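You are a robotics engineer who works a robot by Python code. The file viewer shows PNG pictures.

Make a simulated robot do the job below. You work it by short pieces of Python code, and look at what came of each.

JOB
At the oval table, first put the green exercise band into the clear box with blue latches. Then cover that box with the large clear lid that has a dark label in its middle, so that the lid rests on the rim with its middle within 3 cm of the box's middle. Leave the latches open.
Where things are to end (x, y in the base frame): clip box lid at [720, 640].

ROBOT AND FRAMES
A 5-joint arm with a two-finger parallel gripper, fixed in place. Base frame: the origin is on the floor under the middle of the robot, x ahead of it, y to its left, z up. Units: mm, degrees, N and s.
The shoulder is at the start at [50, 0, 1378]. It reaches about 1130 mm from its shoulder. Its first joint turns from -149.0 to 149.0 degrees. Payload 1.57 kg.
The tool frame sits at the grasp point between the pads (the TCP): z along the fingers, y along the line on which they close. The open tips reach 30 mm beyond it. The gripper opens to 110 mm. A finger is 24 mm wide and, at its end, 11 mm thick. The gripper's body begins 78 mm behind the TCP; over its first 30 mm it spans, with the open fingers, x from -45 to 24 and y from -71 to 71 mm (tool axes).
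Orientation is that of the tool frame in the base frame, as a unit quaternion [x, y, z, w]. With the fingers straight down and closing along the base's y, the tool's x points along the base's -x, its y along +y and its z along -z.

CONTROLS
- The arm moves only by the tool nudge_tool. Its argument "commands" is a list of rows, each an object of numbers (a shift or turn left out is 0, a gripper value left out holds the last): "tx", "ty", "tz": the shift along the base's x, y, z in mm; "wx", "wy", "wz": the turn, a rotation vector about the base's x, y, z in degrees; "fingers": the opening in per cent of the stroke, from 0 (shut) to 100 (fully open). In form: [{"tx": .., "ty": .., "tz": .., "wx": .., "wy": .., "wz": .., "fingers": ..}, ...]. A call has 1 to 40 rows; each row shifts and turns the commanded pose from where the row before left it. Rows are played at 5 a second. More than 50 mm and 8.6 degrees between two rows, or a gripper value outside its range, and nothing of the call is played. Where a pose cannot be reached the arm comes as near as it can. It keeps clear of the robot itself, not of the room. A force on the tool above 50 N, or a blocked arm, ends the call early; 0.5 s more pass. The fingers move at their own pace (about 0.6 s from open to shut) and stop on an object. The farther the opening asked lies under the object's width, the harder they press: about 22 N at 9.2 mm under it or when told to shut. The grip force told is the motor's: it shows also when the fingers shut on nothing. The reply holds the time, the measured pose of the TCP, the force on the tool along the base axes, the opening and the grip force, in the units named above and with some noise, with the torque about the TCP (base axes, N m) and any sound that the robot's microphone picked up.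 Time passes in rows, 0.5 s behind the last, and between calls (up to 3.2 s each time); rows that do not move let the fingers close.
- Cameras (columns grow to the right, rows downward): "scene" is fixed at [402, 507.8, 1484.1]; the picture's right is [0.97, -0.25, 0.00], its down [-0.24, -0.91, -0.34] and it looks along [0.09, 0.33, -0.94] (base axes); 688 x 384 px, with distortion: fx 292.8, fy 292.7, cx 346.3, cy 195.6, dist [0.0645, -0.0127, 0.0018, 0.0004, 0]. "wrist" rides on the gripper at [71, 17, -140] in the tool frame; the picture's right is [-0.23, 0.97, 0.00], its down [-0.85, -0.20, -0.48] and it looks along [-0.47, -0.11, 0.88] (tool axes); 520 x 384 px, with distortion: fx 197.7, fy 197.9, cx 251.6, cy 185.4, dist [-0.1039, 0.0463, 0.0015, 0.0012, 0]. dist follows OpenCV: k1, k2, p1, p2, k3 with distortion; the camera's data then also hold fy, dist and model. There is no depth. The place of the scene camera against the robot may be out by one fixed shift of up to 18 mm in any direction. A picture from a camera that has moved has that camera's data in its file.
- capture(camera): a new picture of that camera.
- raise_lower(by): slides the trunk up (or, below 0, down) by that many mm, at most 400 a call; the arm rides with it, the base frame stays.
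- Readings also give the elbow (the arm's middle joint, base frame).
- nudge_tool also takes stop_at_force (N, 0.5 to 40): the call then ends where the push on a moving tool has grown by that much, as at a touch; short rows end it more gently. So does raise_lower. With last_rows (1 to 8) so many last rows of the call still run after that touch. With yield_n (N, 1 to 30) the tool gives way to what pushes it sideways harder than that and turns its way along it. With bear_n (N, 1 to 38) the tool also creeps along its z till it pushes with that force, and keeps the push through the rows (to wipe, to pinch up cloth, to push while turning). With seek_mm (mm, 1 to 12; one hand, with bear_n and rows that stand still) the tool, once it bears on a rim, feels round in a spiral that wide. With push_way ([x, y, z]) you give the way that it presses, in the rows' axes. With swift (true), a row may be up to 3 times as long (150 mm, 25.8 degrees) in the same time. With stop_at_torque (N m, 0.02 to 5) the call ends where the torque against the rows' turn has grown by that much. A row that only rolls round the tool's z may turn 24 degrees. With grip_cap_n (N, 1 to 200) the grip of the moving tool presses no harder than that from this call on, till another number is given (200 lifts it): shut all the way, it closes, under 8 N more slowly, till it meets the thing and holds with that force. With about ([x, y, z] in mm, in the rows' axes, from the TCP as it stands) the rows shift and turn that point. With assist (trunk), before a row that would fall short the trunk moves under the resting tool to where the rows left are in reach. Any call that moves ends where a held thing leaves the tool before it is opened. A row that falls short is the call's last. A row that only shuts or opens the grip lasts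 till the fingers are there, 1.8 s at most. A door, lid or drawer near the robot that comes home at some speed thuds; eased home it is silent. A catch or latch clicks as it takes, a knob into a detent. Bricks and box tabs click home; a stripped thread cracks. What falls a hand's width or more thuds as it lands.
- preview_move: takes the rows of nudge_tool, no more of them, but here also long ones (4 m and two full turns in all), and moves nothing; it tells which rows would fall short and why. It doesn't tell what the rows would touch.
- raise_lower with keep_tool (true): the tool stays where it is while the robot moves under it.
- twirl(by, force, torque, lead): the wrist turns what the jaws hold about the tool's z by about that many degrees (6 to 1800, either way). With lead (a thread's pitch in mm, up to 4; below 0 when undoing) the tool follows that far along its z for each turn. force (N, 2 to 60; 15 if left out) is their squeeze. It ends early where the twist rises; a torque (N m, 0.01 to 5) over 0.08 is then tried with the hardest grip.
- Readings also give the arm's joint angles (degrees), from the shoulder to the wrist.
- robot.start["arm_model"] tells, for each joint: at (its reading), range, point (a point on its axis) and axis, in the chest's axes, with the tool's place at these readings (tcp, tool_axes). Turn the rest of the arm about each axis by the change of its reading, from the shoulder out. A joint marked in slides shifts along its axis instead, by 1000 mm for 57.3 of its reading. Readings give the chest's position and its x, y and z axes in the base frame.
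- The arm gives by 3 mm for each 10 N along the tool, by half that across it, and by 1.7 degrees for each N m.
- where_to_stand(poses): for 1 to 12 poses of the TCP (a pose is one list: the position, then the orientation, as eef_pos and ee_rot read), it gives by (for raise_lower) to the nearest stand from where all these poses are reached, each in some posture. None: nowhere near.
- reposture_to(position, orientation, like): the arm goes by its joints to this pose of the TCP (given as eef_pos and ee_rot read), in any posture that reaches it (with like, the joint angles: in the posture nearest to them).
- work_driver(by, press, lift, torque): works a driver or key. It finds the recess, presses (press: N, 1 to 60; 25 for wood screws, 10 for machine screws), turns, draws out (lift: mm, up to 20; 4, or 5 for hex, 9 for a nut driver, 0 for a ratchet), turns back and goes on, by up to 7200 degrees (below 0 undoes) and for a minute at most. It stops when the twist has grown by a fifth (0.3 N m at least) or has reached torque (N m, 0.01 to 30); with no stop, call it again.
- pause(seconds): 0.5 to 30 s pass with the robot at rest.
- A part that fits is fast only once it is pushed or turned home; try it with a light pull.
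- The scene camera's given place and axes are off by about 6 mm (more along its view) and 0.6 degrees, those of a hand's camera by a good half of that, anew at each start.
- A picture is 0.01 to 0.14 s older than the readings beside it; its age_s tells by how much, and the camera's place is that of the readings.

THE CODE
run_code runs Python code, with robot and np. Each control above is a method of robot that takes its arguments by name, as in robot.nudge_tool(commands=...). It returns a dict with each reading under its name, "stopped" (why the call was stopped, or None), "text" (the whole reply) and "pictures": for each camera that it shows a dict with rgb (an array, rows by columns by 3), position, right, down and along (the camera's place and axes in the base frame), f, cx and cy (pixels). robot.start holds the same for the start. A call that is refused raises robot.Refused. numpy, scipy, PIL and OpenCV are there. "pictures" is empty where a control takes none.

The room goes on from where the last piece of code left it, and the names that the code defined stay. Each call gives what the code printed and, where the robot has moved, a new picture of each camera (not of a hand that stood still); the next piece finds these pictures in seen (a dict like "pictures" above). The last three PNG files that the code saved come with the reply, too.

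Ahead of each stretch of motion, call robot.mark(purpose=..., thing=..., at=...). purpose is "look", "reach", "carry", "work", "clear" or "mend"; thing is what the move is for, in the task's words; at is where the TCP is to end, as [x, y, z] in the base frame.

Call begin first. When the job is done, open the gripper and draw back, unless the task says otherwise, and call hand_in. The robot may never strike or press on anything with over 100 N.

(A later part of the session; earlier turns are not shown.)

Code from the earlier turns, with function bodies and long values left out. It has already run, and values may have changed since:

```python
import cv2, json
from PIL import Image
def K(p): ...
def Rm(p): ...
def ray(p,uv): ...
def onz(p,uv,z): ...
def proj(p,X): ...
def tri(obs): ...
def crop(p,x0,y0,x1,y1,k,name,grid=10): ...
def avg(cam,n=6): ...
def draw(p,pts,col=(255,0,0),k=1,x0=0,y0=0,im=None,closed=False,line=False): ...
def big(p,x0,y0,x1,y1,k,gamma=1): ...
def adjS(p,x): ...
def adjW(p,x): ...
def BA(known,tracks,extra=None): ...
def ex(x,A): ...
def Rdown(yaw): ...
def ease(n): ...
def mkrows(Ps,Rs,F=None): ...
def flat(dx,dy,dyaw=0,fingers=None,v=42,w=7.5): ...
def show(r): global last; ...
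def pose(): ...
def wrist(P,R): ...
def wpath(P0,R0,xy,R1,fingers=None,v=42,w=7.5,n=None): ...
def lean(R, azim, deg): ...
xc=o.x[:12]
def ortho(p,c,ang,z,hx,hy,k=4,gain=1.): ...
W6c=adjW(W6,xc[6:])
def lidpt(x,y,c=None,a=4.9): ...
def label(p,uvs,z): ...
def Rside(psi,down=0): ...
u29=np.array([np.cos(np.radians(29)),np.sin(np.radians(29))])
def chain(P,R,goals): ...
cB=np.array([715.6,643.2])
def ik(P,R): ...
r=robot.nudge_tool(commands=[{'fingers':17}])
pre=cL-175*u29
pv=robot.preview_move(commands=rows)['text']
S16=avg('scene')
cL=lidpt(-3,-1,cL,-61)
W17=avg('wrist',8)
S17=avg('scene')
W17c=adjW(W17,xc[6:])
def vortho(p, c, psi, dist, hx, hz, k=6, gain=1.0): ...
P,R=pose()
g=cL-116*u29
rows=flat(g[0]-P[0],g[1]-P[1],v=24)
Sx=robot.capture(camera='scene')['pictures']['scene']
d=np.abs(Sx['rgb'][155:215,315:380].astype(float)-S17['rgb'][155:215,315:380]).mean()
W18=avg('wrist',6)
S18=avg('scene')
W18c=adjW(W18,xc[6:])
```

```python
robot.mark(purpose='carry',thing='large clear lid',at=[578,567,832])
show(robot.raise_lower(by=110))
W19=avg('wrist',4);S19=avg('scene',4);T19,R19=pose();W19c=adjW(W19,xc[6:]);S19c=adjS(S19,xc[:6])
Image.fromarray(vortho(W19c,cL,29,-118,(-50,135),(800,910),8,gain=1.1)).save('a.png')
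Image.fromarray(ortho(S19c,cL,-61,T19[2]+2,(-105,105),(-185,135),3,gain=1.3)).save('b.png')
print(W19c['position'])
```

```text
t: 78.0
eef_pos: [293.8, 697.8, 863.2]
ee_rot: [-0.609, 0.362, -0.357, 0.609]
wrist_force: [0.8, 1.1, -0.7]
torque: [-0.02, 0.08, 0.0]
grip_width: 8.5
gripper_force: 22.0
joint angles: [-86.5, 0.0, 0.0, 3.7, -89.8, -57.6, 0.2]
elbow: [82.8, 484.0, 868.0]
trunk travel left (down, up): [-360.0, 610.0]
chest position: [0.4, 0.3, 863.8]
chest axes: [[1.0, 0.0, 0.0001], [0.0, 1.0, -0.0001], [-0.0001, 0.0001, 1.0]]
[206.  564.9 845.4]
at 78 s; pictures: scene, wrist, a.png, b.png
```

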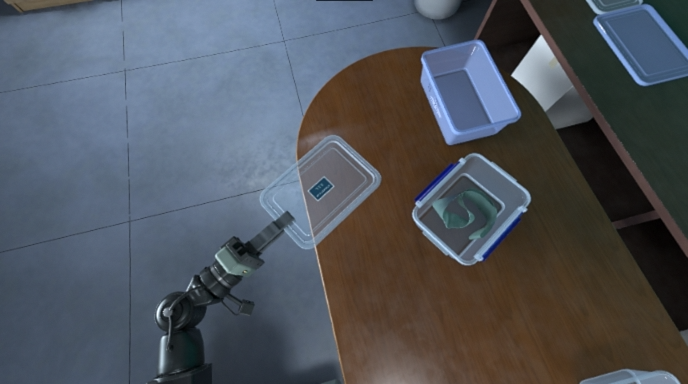

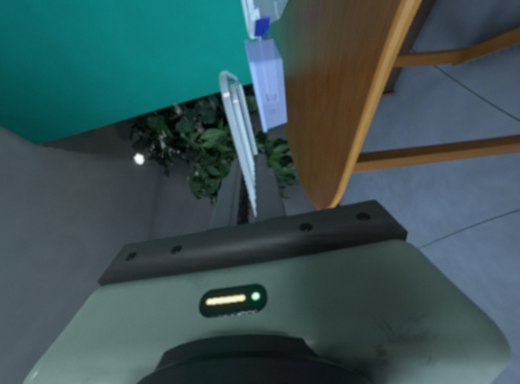

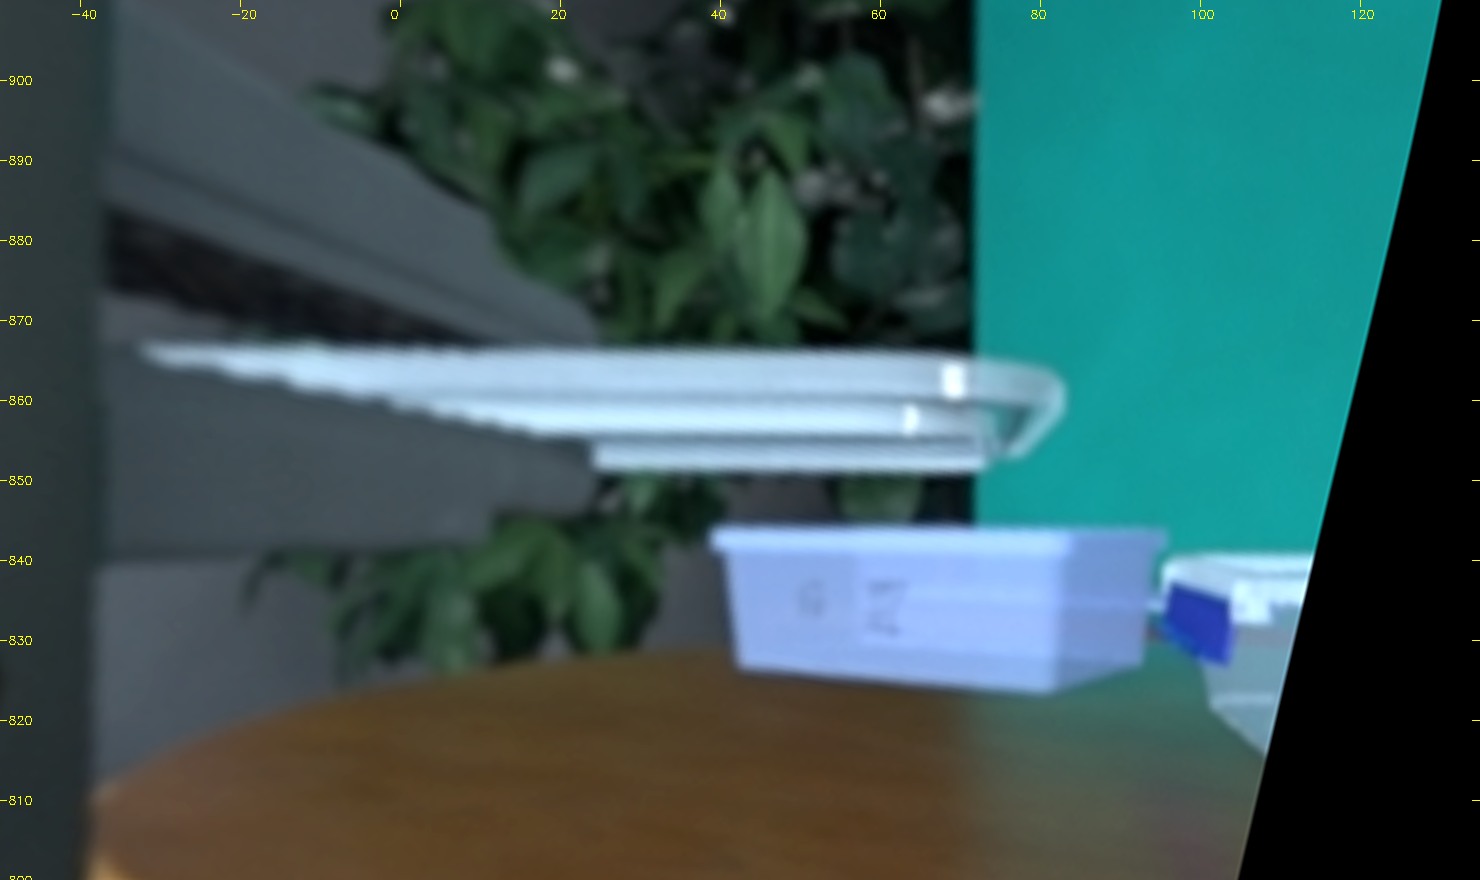

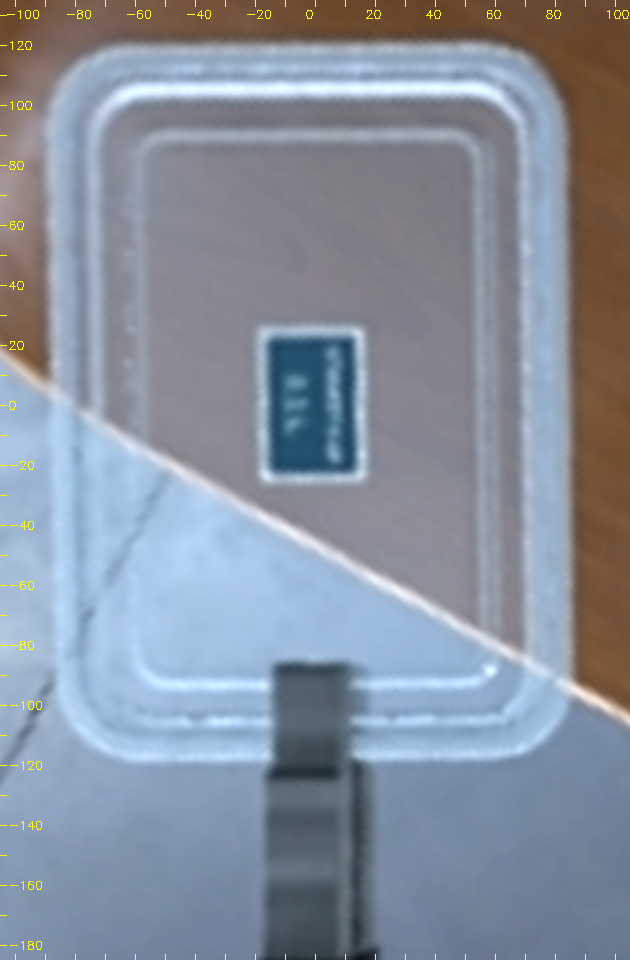

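```python
def edges(p,c,ang,z,ys,rng=(78,96)):
    im=ortho(p,c,ang,z,(-110,110),(-200,140),4).astype(float)[...,2]
    out=[]
    for y in ys:
        r=int((140-y)*4);pr=im[r-20:r+20].mean(0);xs=np.arange(-110,110,.25);gr=np.gradient(pr)
        m=(xs>-rng[1])&(xs<-rng[0]);L=xs[m][np.argmax(cv2.GaussianBlur(gr[None],(0,0),2)[0][m])]
        m=(xs<rng[1])&(xs>rng[0]);Rr=xs[m][np.argmin(cv2.GaussianBlur(gr[None],(0,0),2)[0][m])]
        out.append((y,float(L),float(Rr),float((L+Rr)/2)))
    return out
print(edges(S19c,cL,-61,866,[-80,-40,40,80]))
print(edges(S19c,cB,-61,826,[-91,86]))
P,R=pose()
rb=np.array([np.sin(np.radians(29)),-np.cos(np.radians(29))])
print('tcp in lid frame',(P[:2]-cL)@rb,(P[:2]-cL)@u29)
g=cB-158*u29+0.5*rb
rows=wpath(P,Rside(29),g,Rside(28.6,2.6),v=32)
pv=robot.preview_move(commands=rows)['text'];print(pv)
if 'every row' in pv:
    robot.mark(purpose='carry',thing='large clear lid',at=[g[0],g[1],833])
    show(robot.nudge_tool(commands=rows))
def look(zl=None):
    global Wn,Sn,Tn,Rn
    Wn=adjW(avg('wrist',6),xc[6:]);Sn=adjS(avg('scene',6),xc[:6]);Tn,Rn=pose()
    print('tcp in box frame',round((Tn[:2]-cB)@rb,1),round((Tn[:2]-cB)@u29,1),Tn[2],'cam',round((Wn['position'][:2]-cB)@rb,1),round((Wn['position'][:2]-cB)@u29,1),Wn['position'][2])
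    Image.fromarray(vortho(Wn,cB,29,-118,(-80,125),(760,880),7,gain=1.)).save('a.png')
    Image.fromarray(ortho(Sn,cB,-61,zl or 828,(-115,115),(-185,135),4,gain=1.1)).save('b.png')
look()
```

```text
[(-80, -86.0, 86.0, 0.0), (-40, -87.25, 85.5, -0.875), (40, -88.5, 84.75, -1.875), (80, -89.25, 84.25, -2.5)]
[(-91, -85.25, 86.0, 0.375), (86, -86.25, 85.5, -0.375)]
tcp in lid frame 0.7807040591978003 -115.51724434773672
end [577.7 566.2 852.4] wrist radial 553.6 rows 16
every row is in reach
t: 81.8
eef_pos: [577.2, 566.2, 853.1]
ee_rot: [0.62, -0.372, 0.353, -0.594]
wrist_force: [-0.7, -0.1, -0.6]
torque: [-0.01, 0.04, 0.02]
grip_width: 8.5
gripper_force: 22.0
joint angles: [-54.9, 0.0, 0.0, 1.9, -84.2, -26.7, -5.0]
elbow: [311.5, 370.3, 864.4]
joints allow a turn about the tool's z of: [170.0, -160.0]
trunk travel left (down, up): [-360.0, 610.0]
chest position: [0.4, 0.3, 863.7]
chest axes: [[1.0, 0.0, 0.0], [0.0, 1.0, -0.0001], [0.0, 0.0001, 1.0]]
tcp in box frame 0.2 -158.4 853.1 cam 73.5 -302.5 842.6317136894479
at 82 s; pictures: scene, wrist, a.png, b.png
```

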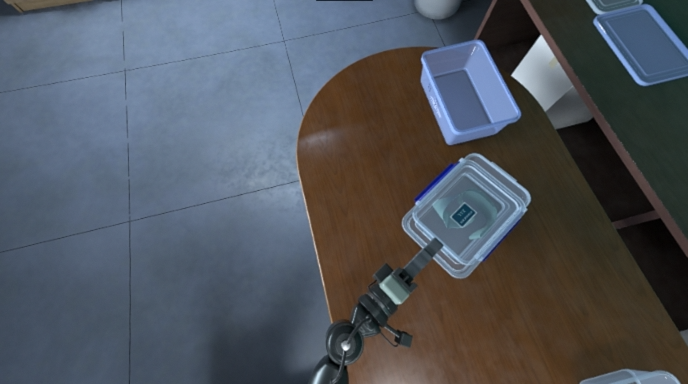

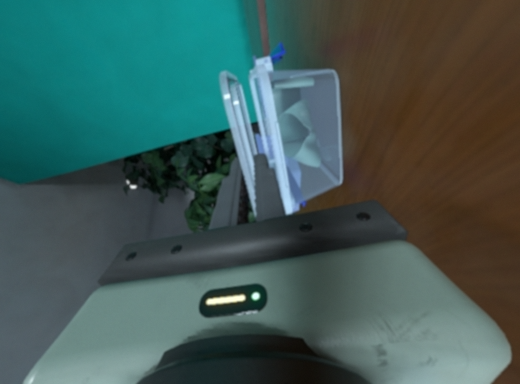

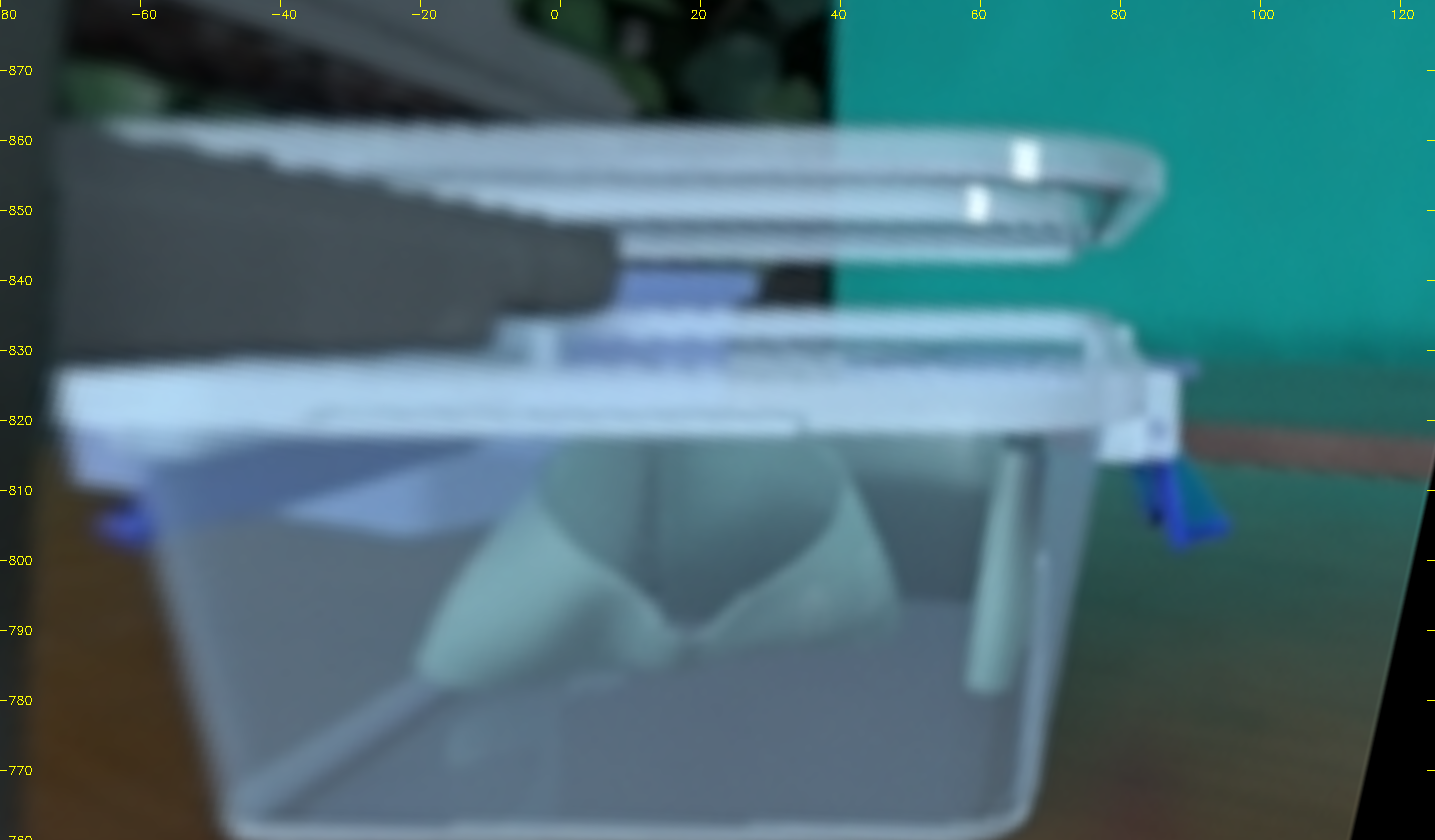

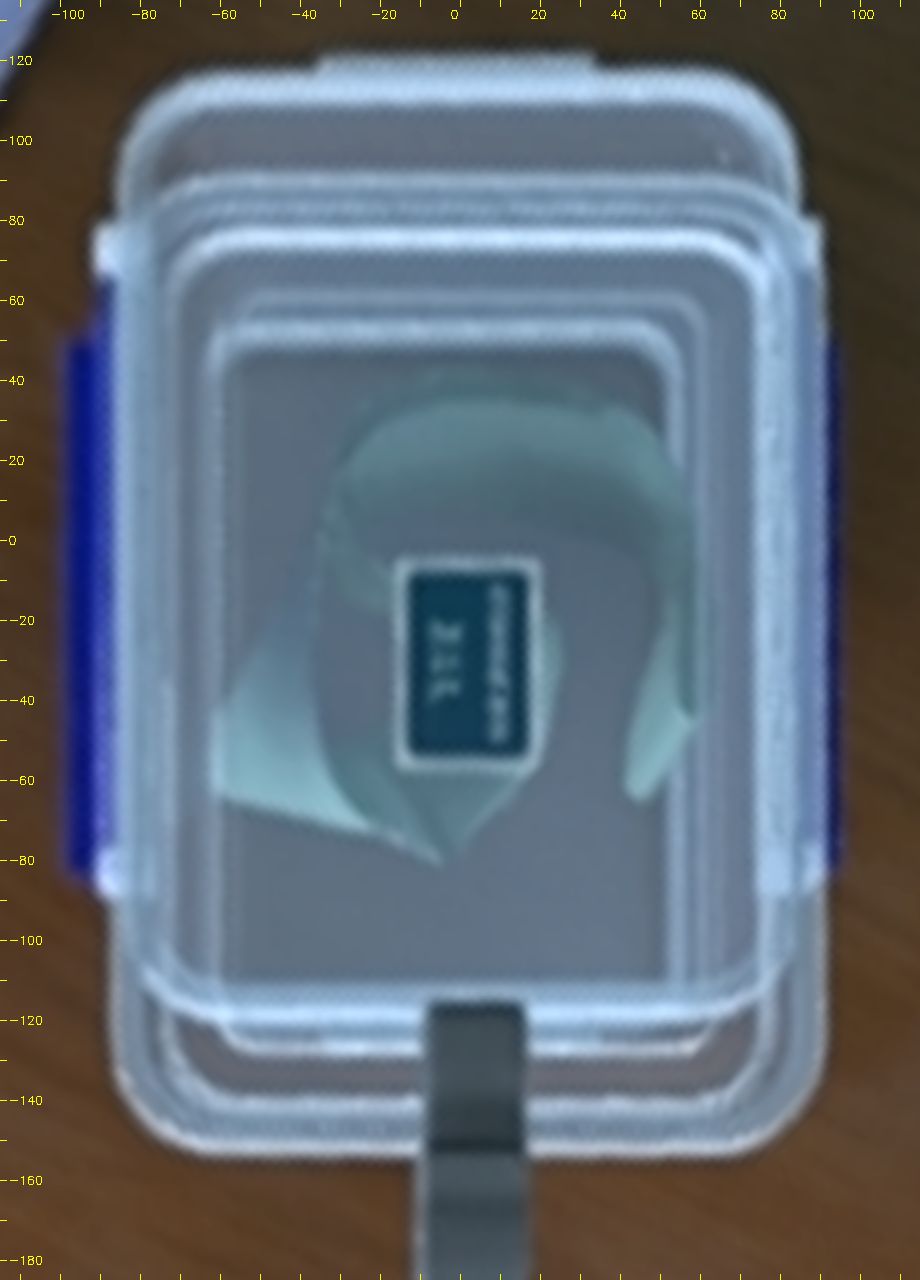

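```python
show(robot.raise_lower(by=-19,stop_at_force=3))
look(833)
```

```text
t: 83.5
eef_pos: [578.7, 565.9, 836.2]
ee_rot: [0.621, -0.371, 0.352, -0.594]
wrist_force: [0.3, -0.5, -0.2]
torque: [-0.03, 0.06, -0.03]
grip_width: 8.5
gripper_force: 21.5
joint angles: [-54.9, 0.0, 0.0, 1.9, -84.0, -26.7, -5.2]
elbow: [309.3, 373.2, 845.0]
trunk travel left (down, up): [-341.0, 629.0]
chest position: [-0.1, 0.5, 847.2]
chest axes: [[1.0, 0.0, 0.0], [0.0, 1.0, 0.0], [0.0, 0.0, 1.0]]
tcp in box frame 1.2 -157.2 836.2 cam 74.4 -302.0 823.5380997532978
at 84 s; pictures: scene, wrist, a.png, b.png
```

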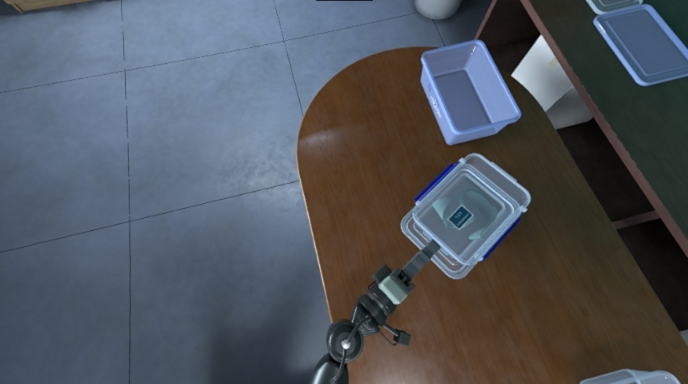

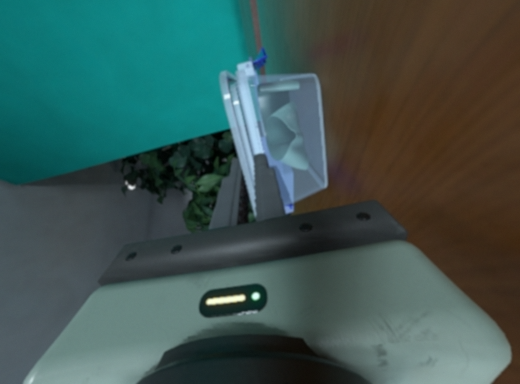

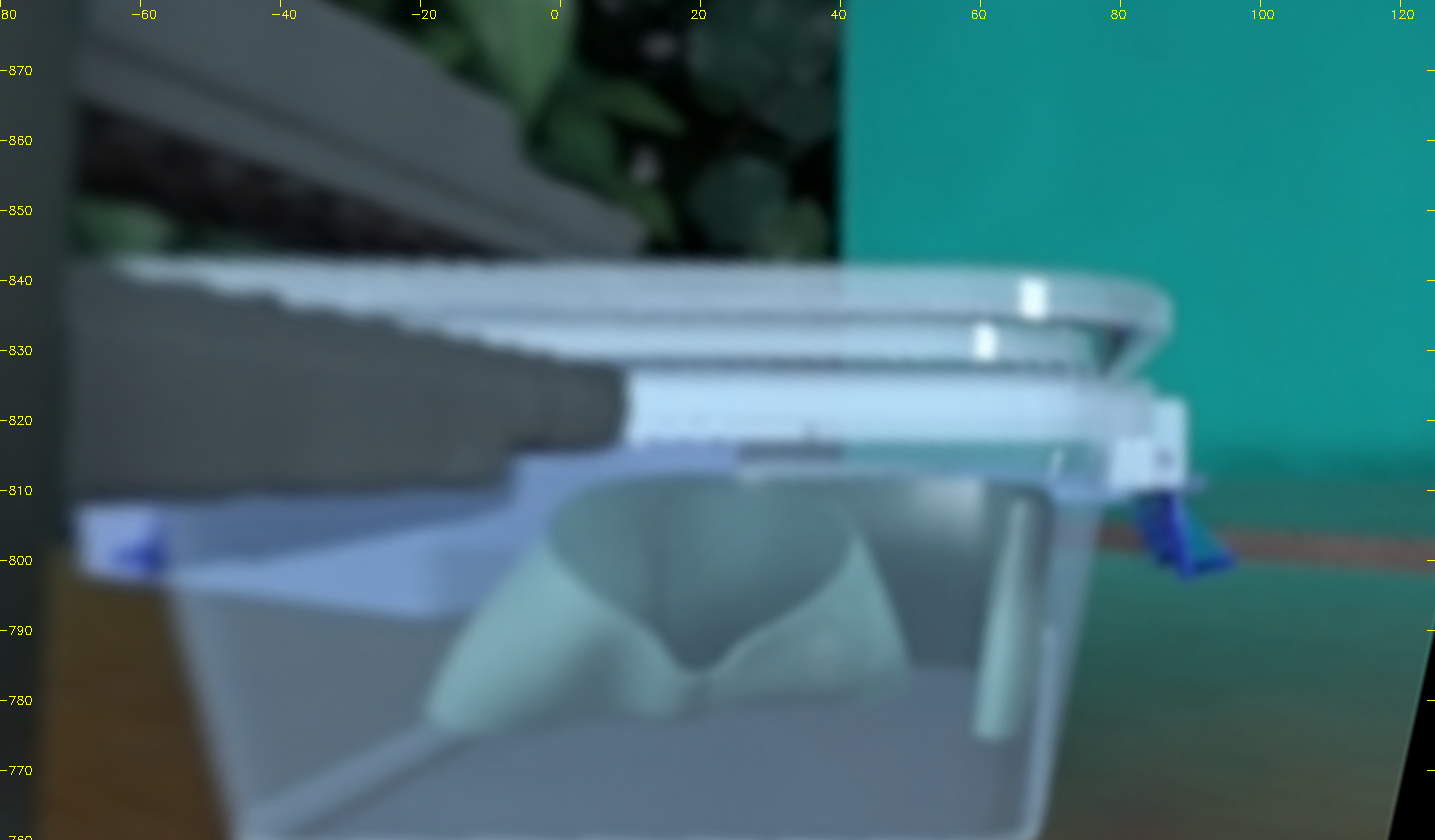

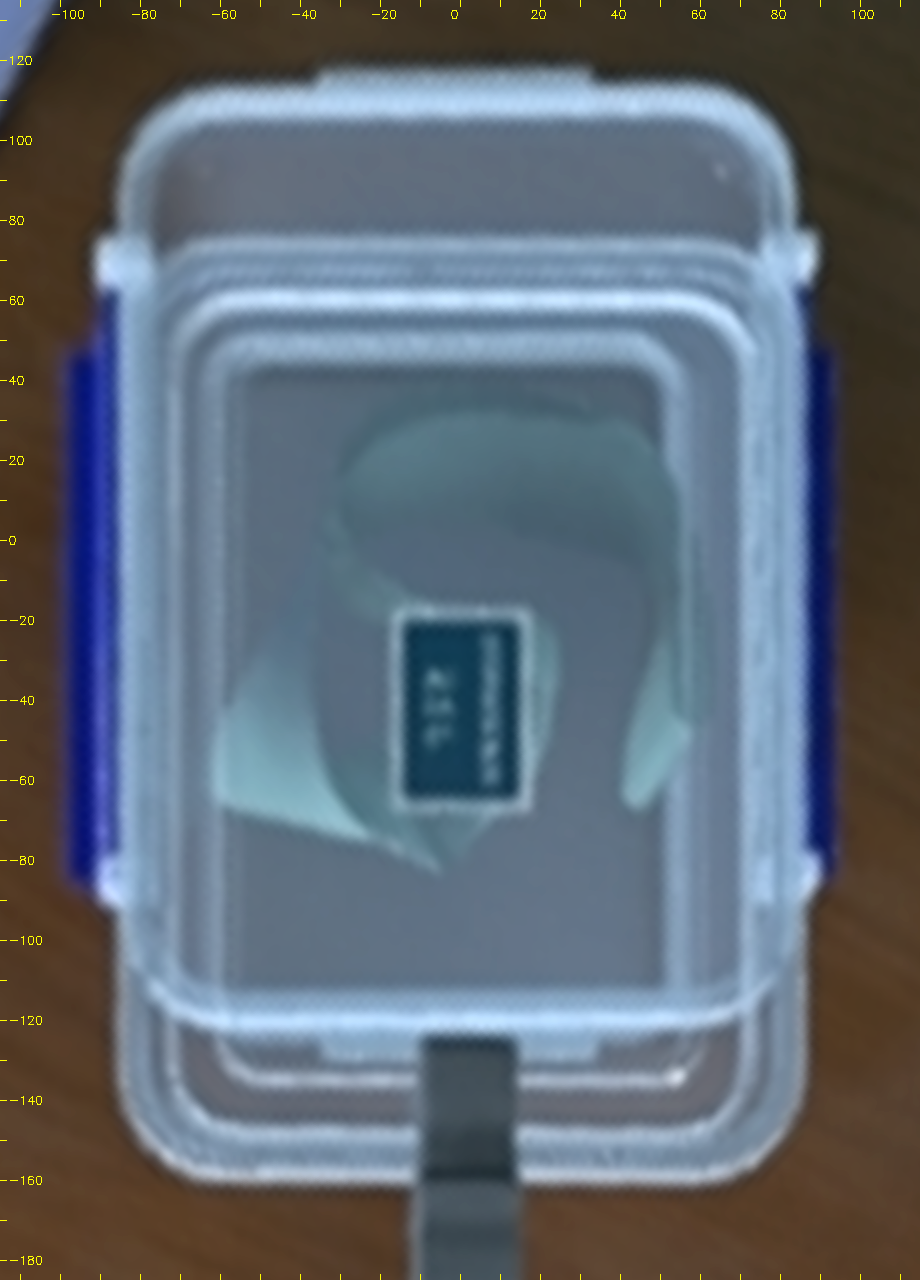

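```python
P,R=pose();g=P[:2]-39*u29
rows=[{'fingers':18}]+wpath(P,Rside(28.6,2.6),g,Rside(26,2.6),n=4)
pv=robot.preview_move(commands=rows)['text'];print(pv)
if 'every row' in pv:
    robot.mark(purpose='clear',thing='large clear lid',at=[g[0],g[1],835])
    show(robot.nudge_tool(commands=rows))
look(833)
```

```text
end [544.6 547.  836.2] wrist radial 524.5 rows 4
every row is in reach
t: 85.7
eef_pos: [544.4, 547.7, 834.9]
ee_rot: [0.613, -0.384, 0.364, -0.587]
wrist_force: [0.2, -0.1, 0.5]
torque: [-0.01, 0.02, -0.01]
grip_width: 19.7
gripper_force: 0.1
joint angles: [-57.5, 0.0, 0.0, 0.2, -84.7, -31.5, -4.3]
elbow: [276.3, 358.5, 846.8]
joints allow a turn about the tool's z of: [170.0, -160.0]
trunk travel left (down, up): [-341.0, 629.0]
chest position: [-0.1, 0.5, 847.2]
chest axes: [[1.0, 0.0, 0.0], [0.0, 1.0, -0.0001], [0.0, 0.0001, 1.0]]
tcp in box frame 0.5 -196.0 834.9 cam 69.2 -343.5 823.7434096249114
at 86 s; pictures: scene, wrist, a.png, b.png
```

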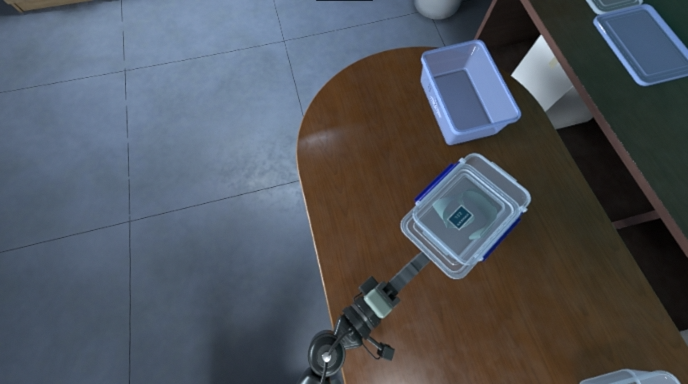

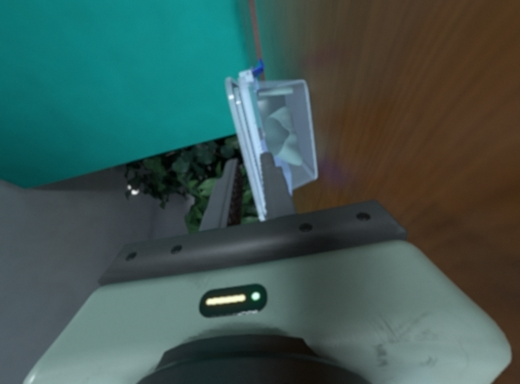

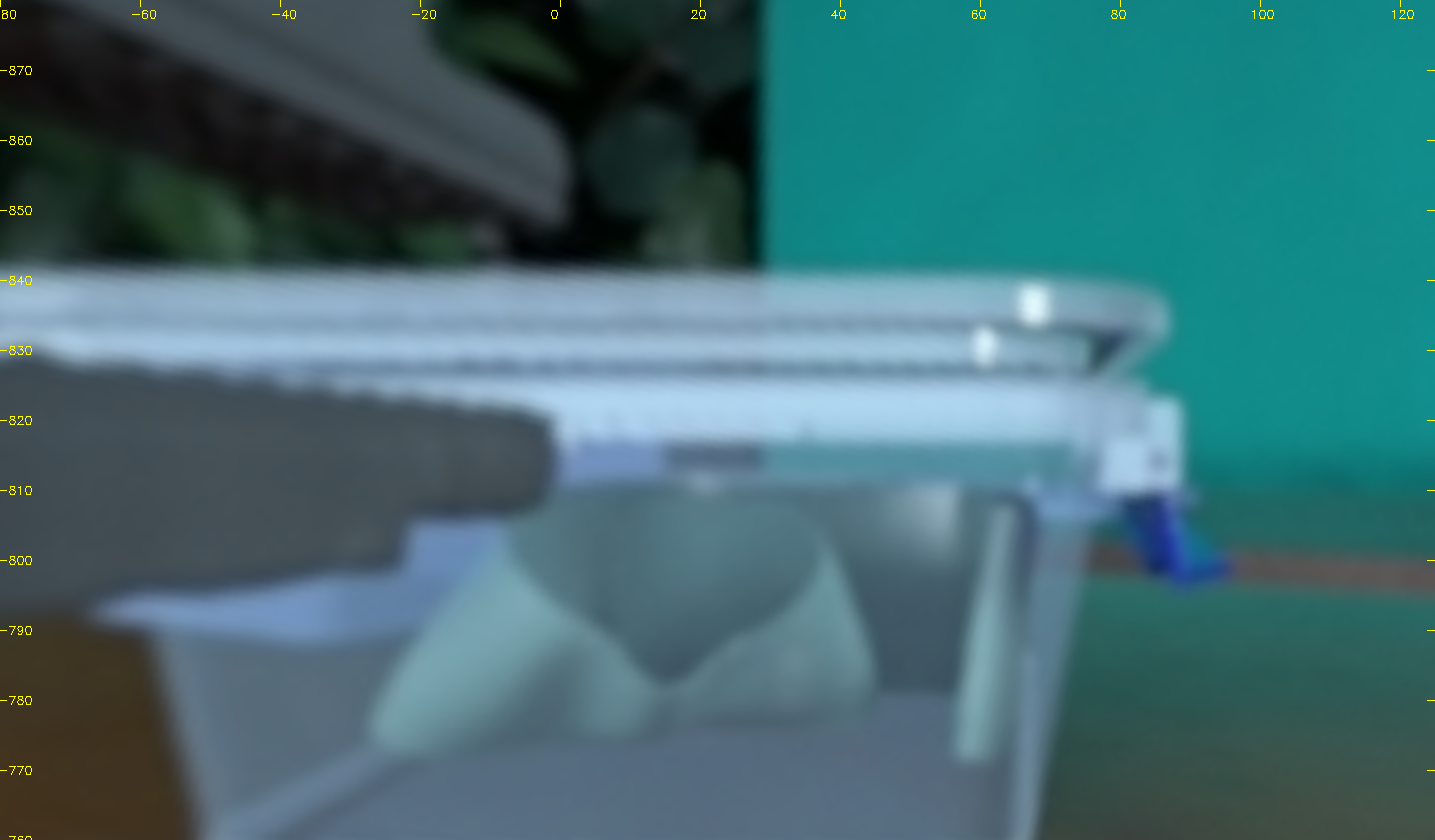

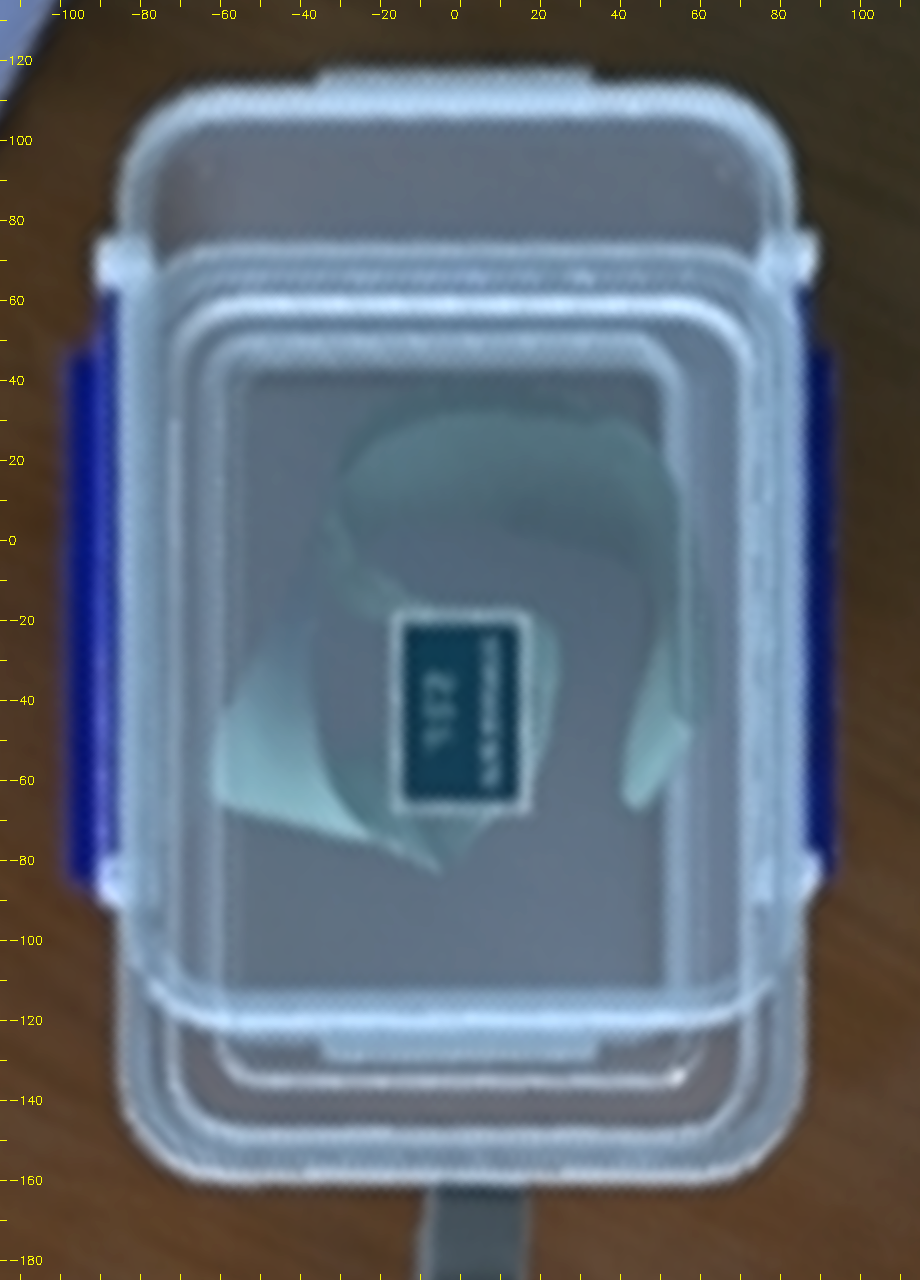

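```python
P,R=pose();Ra=Rside(26,2.6);Rp=Rside(28.6,1.4)
g1=cB-193.5*u29+0.3*rb;g2=cB-148.3*u29+0.3*rb
r1=wpath(P,Ra,g1,Rp,fingers=0,n=4)
P1=P+np.array([[r['tx'],r['ty'],r['tz']] for r in r1]).sum(0)
r2=wpath(P1,Rp,g2,Rp,n=12)
rows=r1+r2
pv=robot.preview_move(commands=rows)['text'];print(pv)
if 'every row' in pv:
    robot.mark(purpose='work',thing='large clear lid',at=[g2[0],g2[1],840])
    show(robot.nudge_tool(commands=rows,stop_at_force=5))
look(830)
```

```text
end [546.5 549.1 839.9] wrist radial 521.9 rows 4
end [586.  571.  839.9] wrist radial 562.3 rows 12
every row is in reach
t: 89.6
eef_pos: [585.3, 571.8, 839.6]
ee_rot: [0.617, -0.365, 0.356, -0.599]
wrist_force: [0.0, -1.0, 0.8]
torque: [0.04, 0.02, 0.03]
grip_width: 0.3
gripper_force: 15.1
joint angles: [-54.4, 0.0, 0.0, 2.4, -86.3, -25.8, -3.4]
elbow: [320.8, 374.2, 845.5]
joints allow a turn about the tool's z of: [170.0, -170.0]
trunk travel left (down, up): [-341.0, 629.0]
chest position: [-0.1, 0.5, 847.2]
chest axes: [[1.0, 0.0, 0.0], [0.0, 1.0, 0.0], [0.0, 0.0, 1.0]]
tcp in box frame -0.7 -148.6 839.6 cam 74.0 -292.7 826.2157783303583
at 90 s; pictures: scene, wrist, a.png, b.png
```

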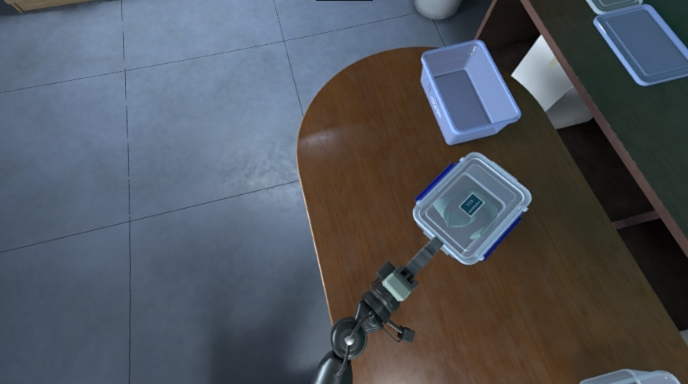

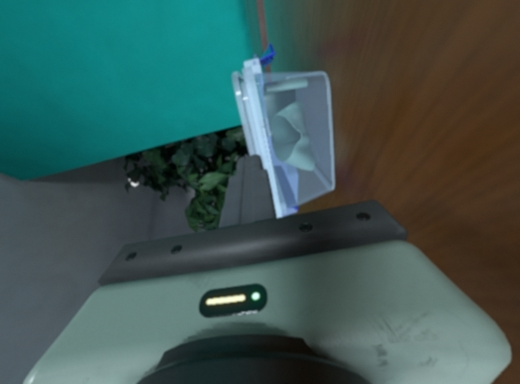

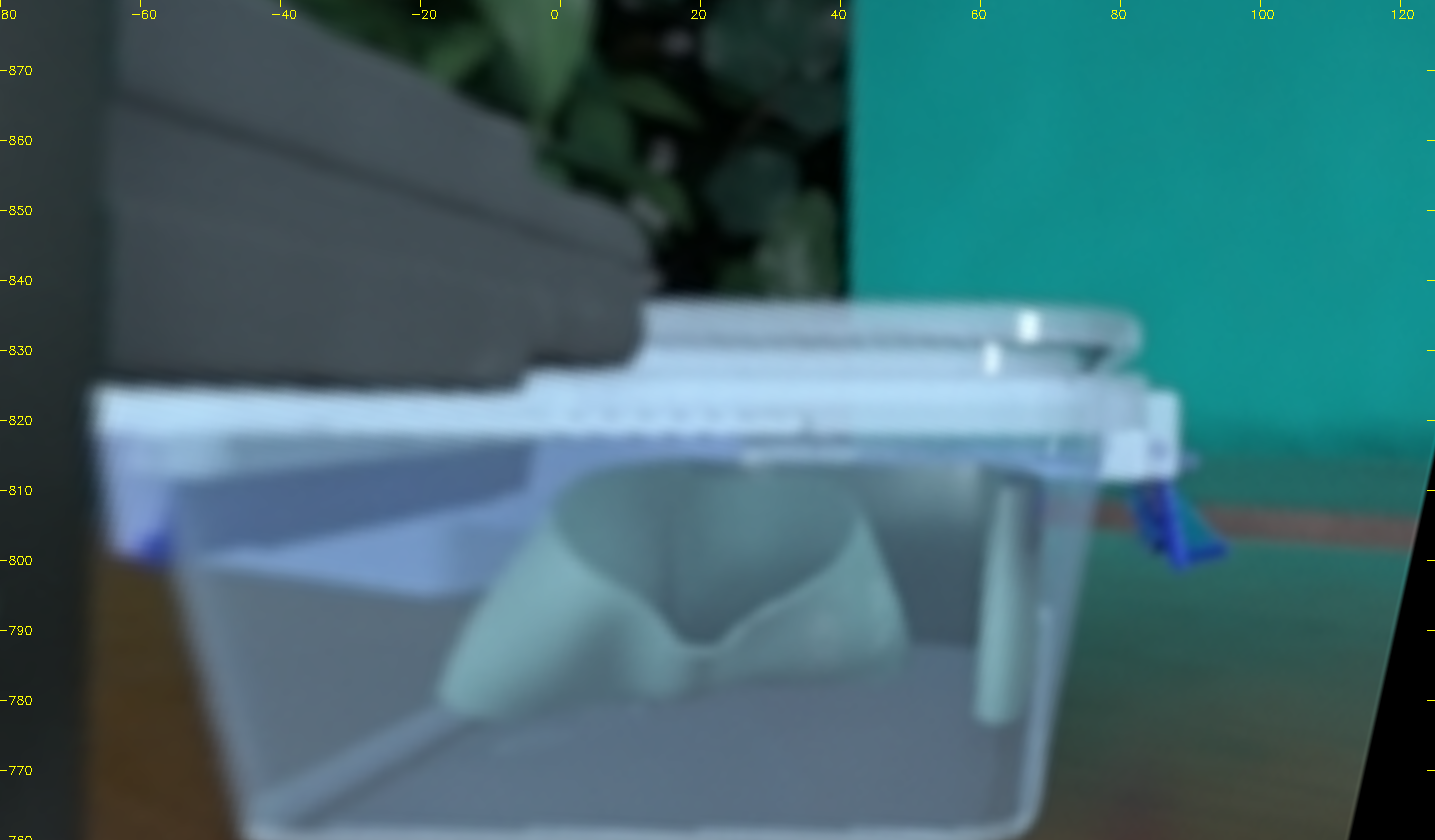

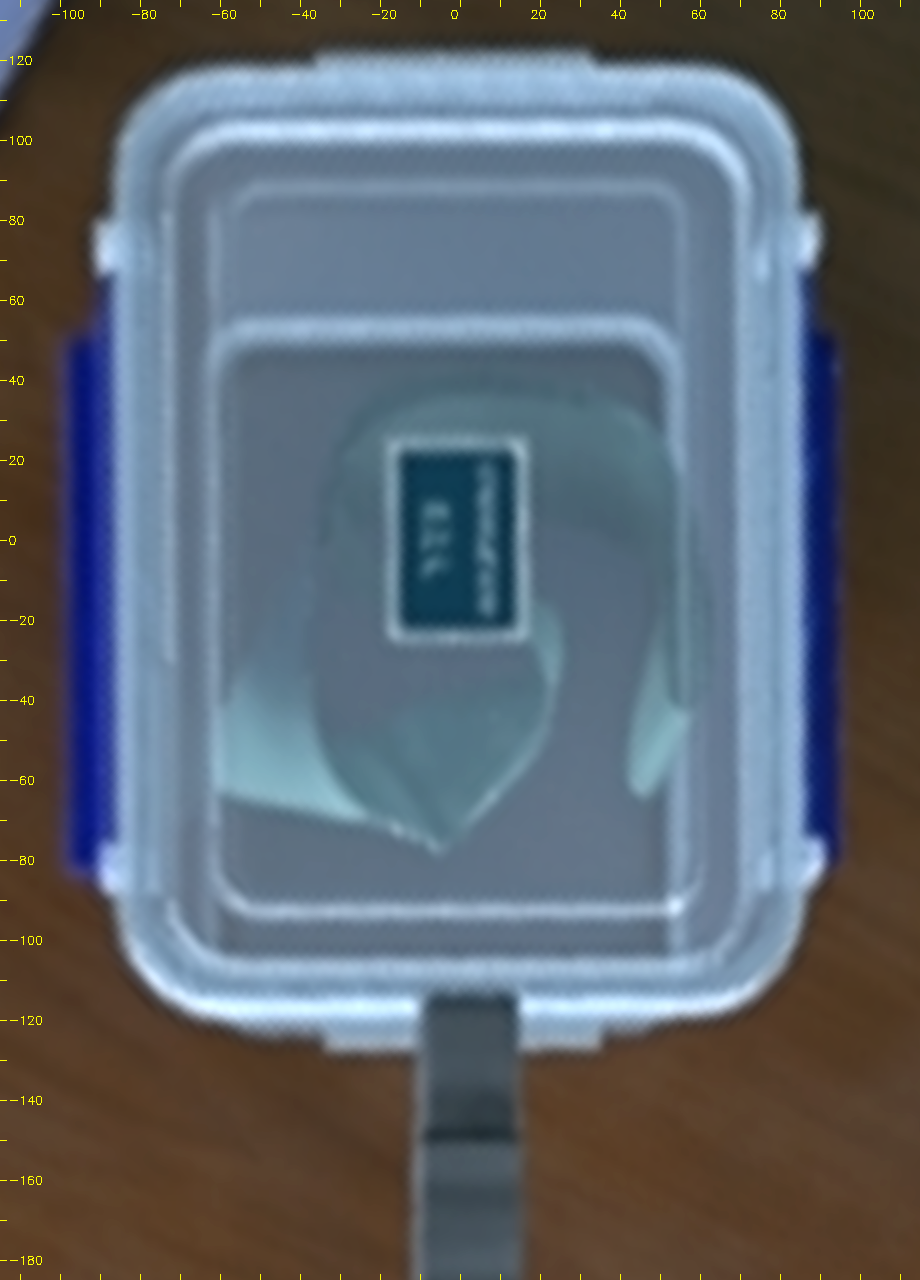

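```python
P,R=pose();g=cB-172*u29
rows=wpath(P,Rp,g,Rp,n=3)
robot.mark(purpose='clear',thing='large clear lid',at=[g[0],g[1],840])
show(robot.nudge_tool(commands=rows))
look(830)
```

```text
end [565.2 559.8 839.6] wrist radial 541.1 rows 3
t: 90.8
eef_pos: [565.1, 557.9, 839.4]
ee_rot: [0.617, -0.365, 0.356, -0.599]
wrist_force: [-0.4, -0.4, -0.5]
torque: [-0.04, 0.0, 0.0]
grip_width: 0.3
gripper_force: 15.6
joint angles: [-55.4, 0.0, 0.0, 1.1, -86.5, -26.8, -3.2]
elbow: [300.5, 364.6, 844.8]
joints allow a turn about the tool's z of: [170.0, -160.0]
trunk travel left (down, up): [-341.0, 629.0]
chest position: [-0.1, 0.5, 847.2]
chest axes: [[1.0, 0.0, 0.0], [0.0, 1.0, -0.0001], [0.0, 0.0001, 1.0]]
tcp in box frame 1.6 -173.0 839.4 cam 74.8 -315.6 825.720347955797
at 91 s; pictures: scene, wrist, a.png, b.png
```

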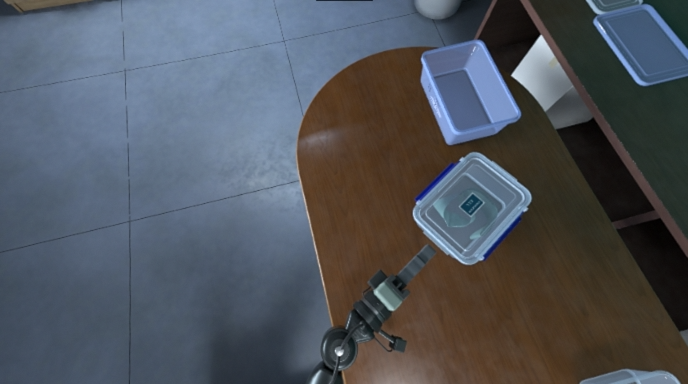

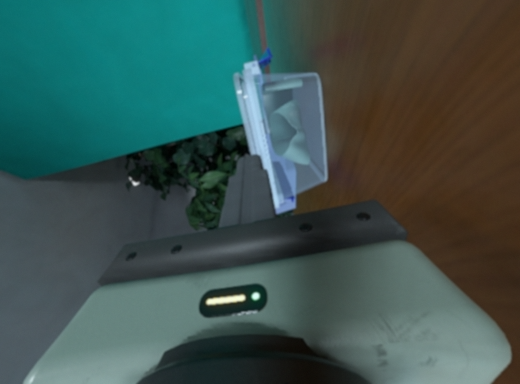

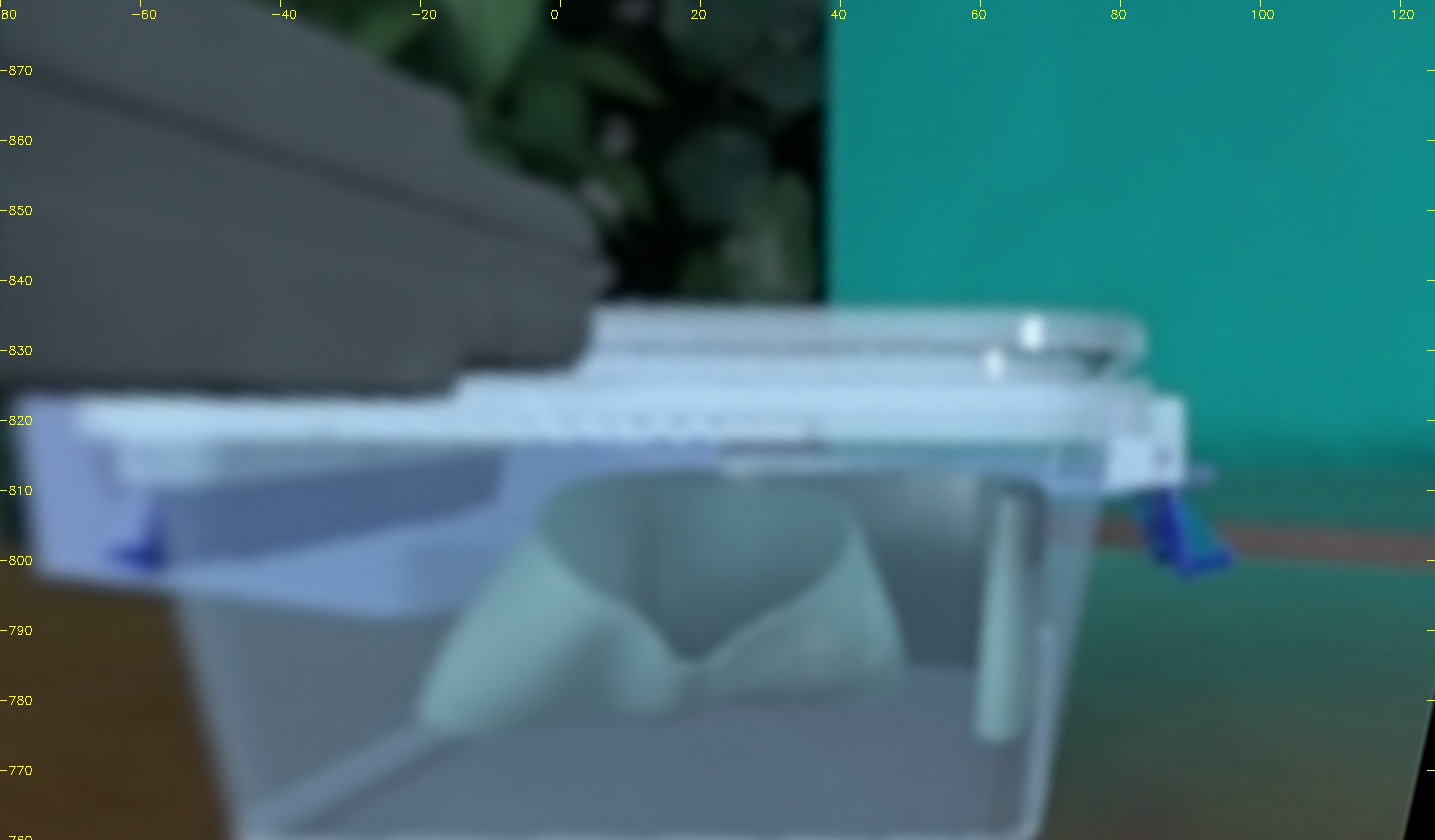

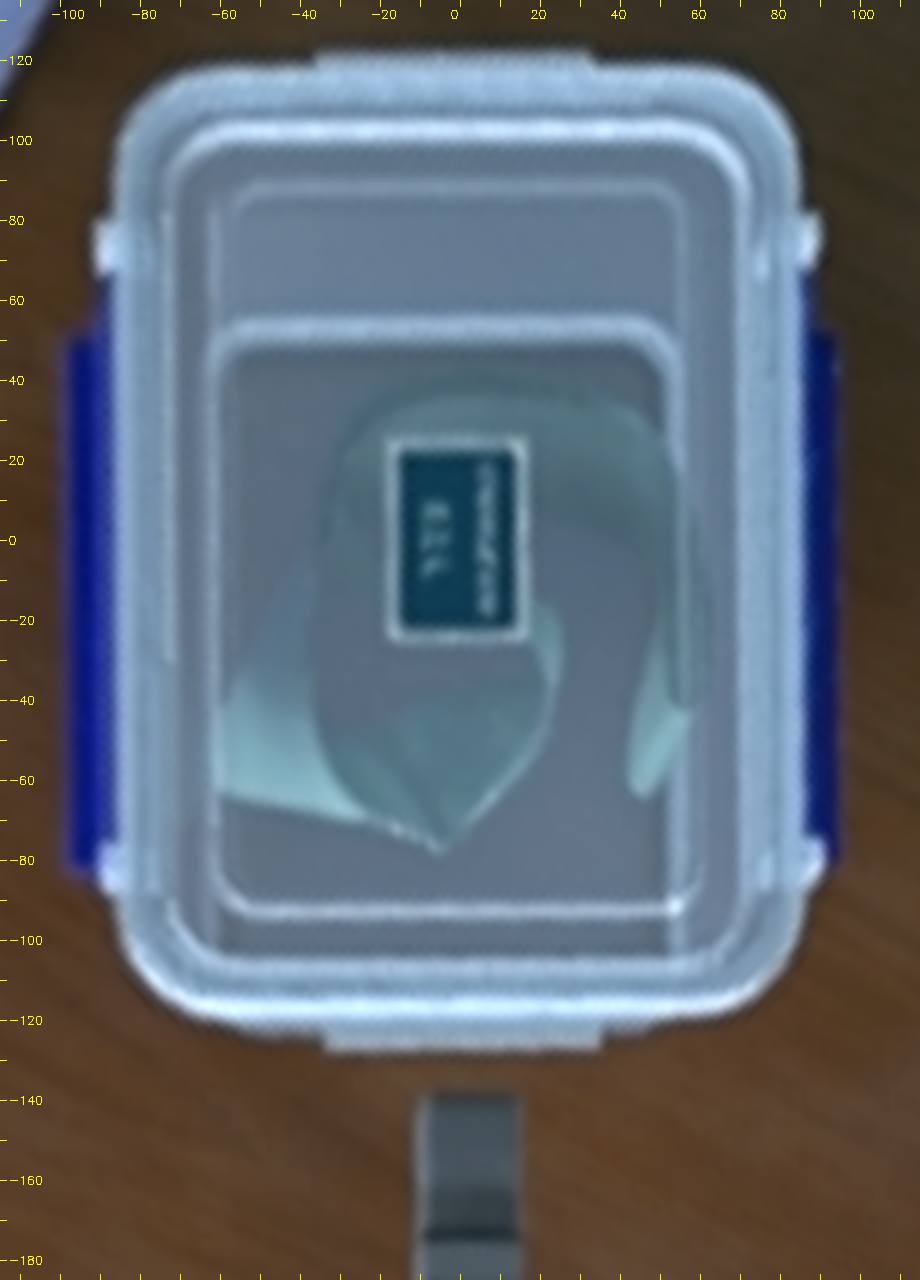

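```python
Sn=adjS(avg('scene',12),xc[:6]);S17c=adjS(S17,xc[:6])
k=4
def O(p,c,z): return ortho(p,c,-61,z,(-125,125),(-150,150),k)
def shift(A,B,x0,x1,y0,y1,m=5):
    f=lambda x:int((x+125)*k);g=lambda y:int((150-y)*k)
    t=A[g(y1):g(y0),f(x0):f(x1)];s_=B[g(y1+m):g(y0-m),f(x0-m):f(x1+m)]
    r=cv2.matchTemplate(s_,t,cv2.TM_CCOEFF_NORMED);_,v,_,l=cv2.minMaxLoc(r);return (l[0]/k-m,m-l[1]/k,round(v,2))
A=O(S17c,cB,820);B=O(Sn,cB,820)
for nm,b in [('L far',(-108,-88,40,92)),('R far',(88,108,40,92)),('L near',(-108,-88,-98,-60)),('R near',(88,108,-98,-60)),('near tab',(-48,48,-131,-120)),('far tab',(-48,48,125,136))]:
    print(nm,shift(A,B,*b))
A2=O(S17c,cL,755);B2=O(Sn,cB,831.5)
print('label',shift(A2,B2,-19,19,-27,27))
def labc(im):
    m=(im[...,0]<60)&(im[...,2]>50);sub=np.zeros_like(m);sub[(150-30)*k:(150+30)*k,(125-22)*k:(125+22)*k]=1
    ys,xs=np.nonzero(m&sub);return (np.percentile(xs,1)+np.percentile(xs,99))/2/k-125,150-(np.percentile(ys,1)+np.percentile(ys,99))/2/k
print(labc(A2),labc(B2))
Image.fromarray(np.hstack([ortho(S17c,cB,-61,826,(-110,110),(-140,140),4),ortho(Sn,cB,-61,826,(-110,110),(-140,140),4)])).save('b.png')
Wn=adjW(avg('wrist',16),xc[6:])
v=vortho(Wn,cB,29,-118,(0,105),(795,845),14).astype(float)
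Image.fromarray(np.vstack([v,np.clip((v-110)*1.8,0,255)]).astype(np.uint8)).save('a.png')
Image.fromarray(ortho(W6c,cB,-61,826,(-105,10),(55,135),10,1.1)).save('c.png')
```

```text
L far (0.0, 2.25, 0.99)
R far (0.25, 2.5, 1.0)
L near (0.75, 1.25, 0.97)
R near (0.5, 2.0, 0.99)
near tab (0.75, 2.25, 0.99)
far tab (-0.75, 2.25, 0.99)
label (-0.75, -0.75, 0.98)
(np.float64(-0.16374999999999318), np.float64(0.0)) (np.float64(-0.875), np.float64(-0.75))
at 91 s; pictures: b.png, a.png, c.png
```

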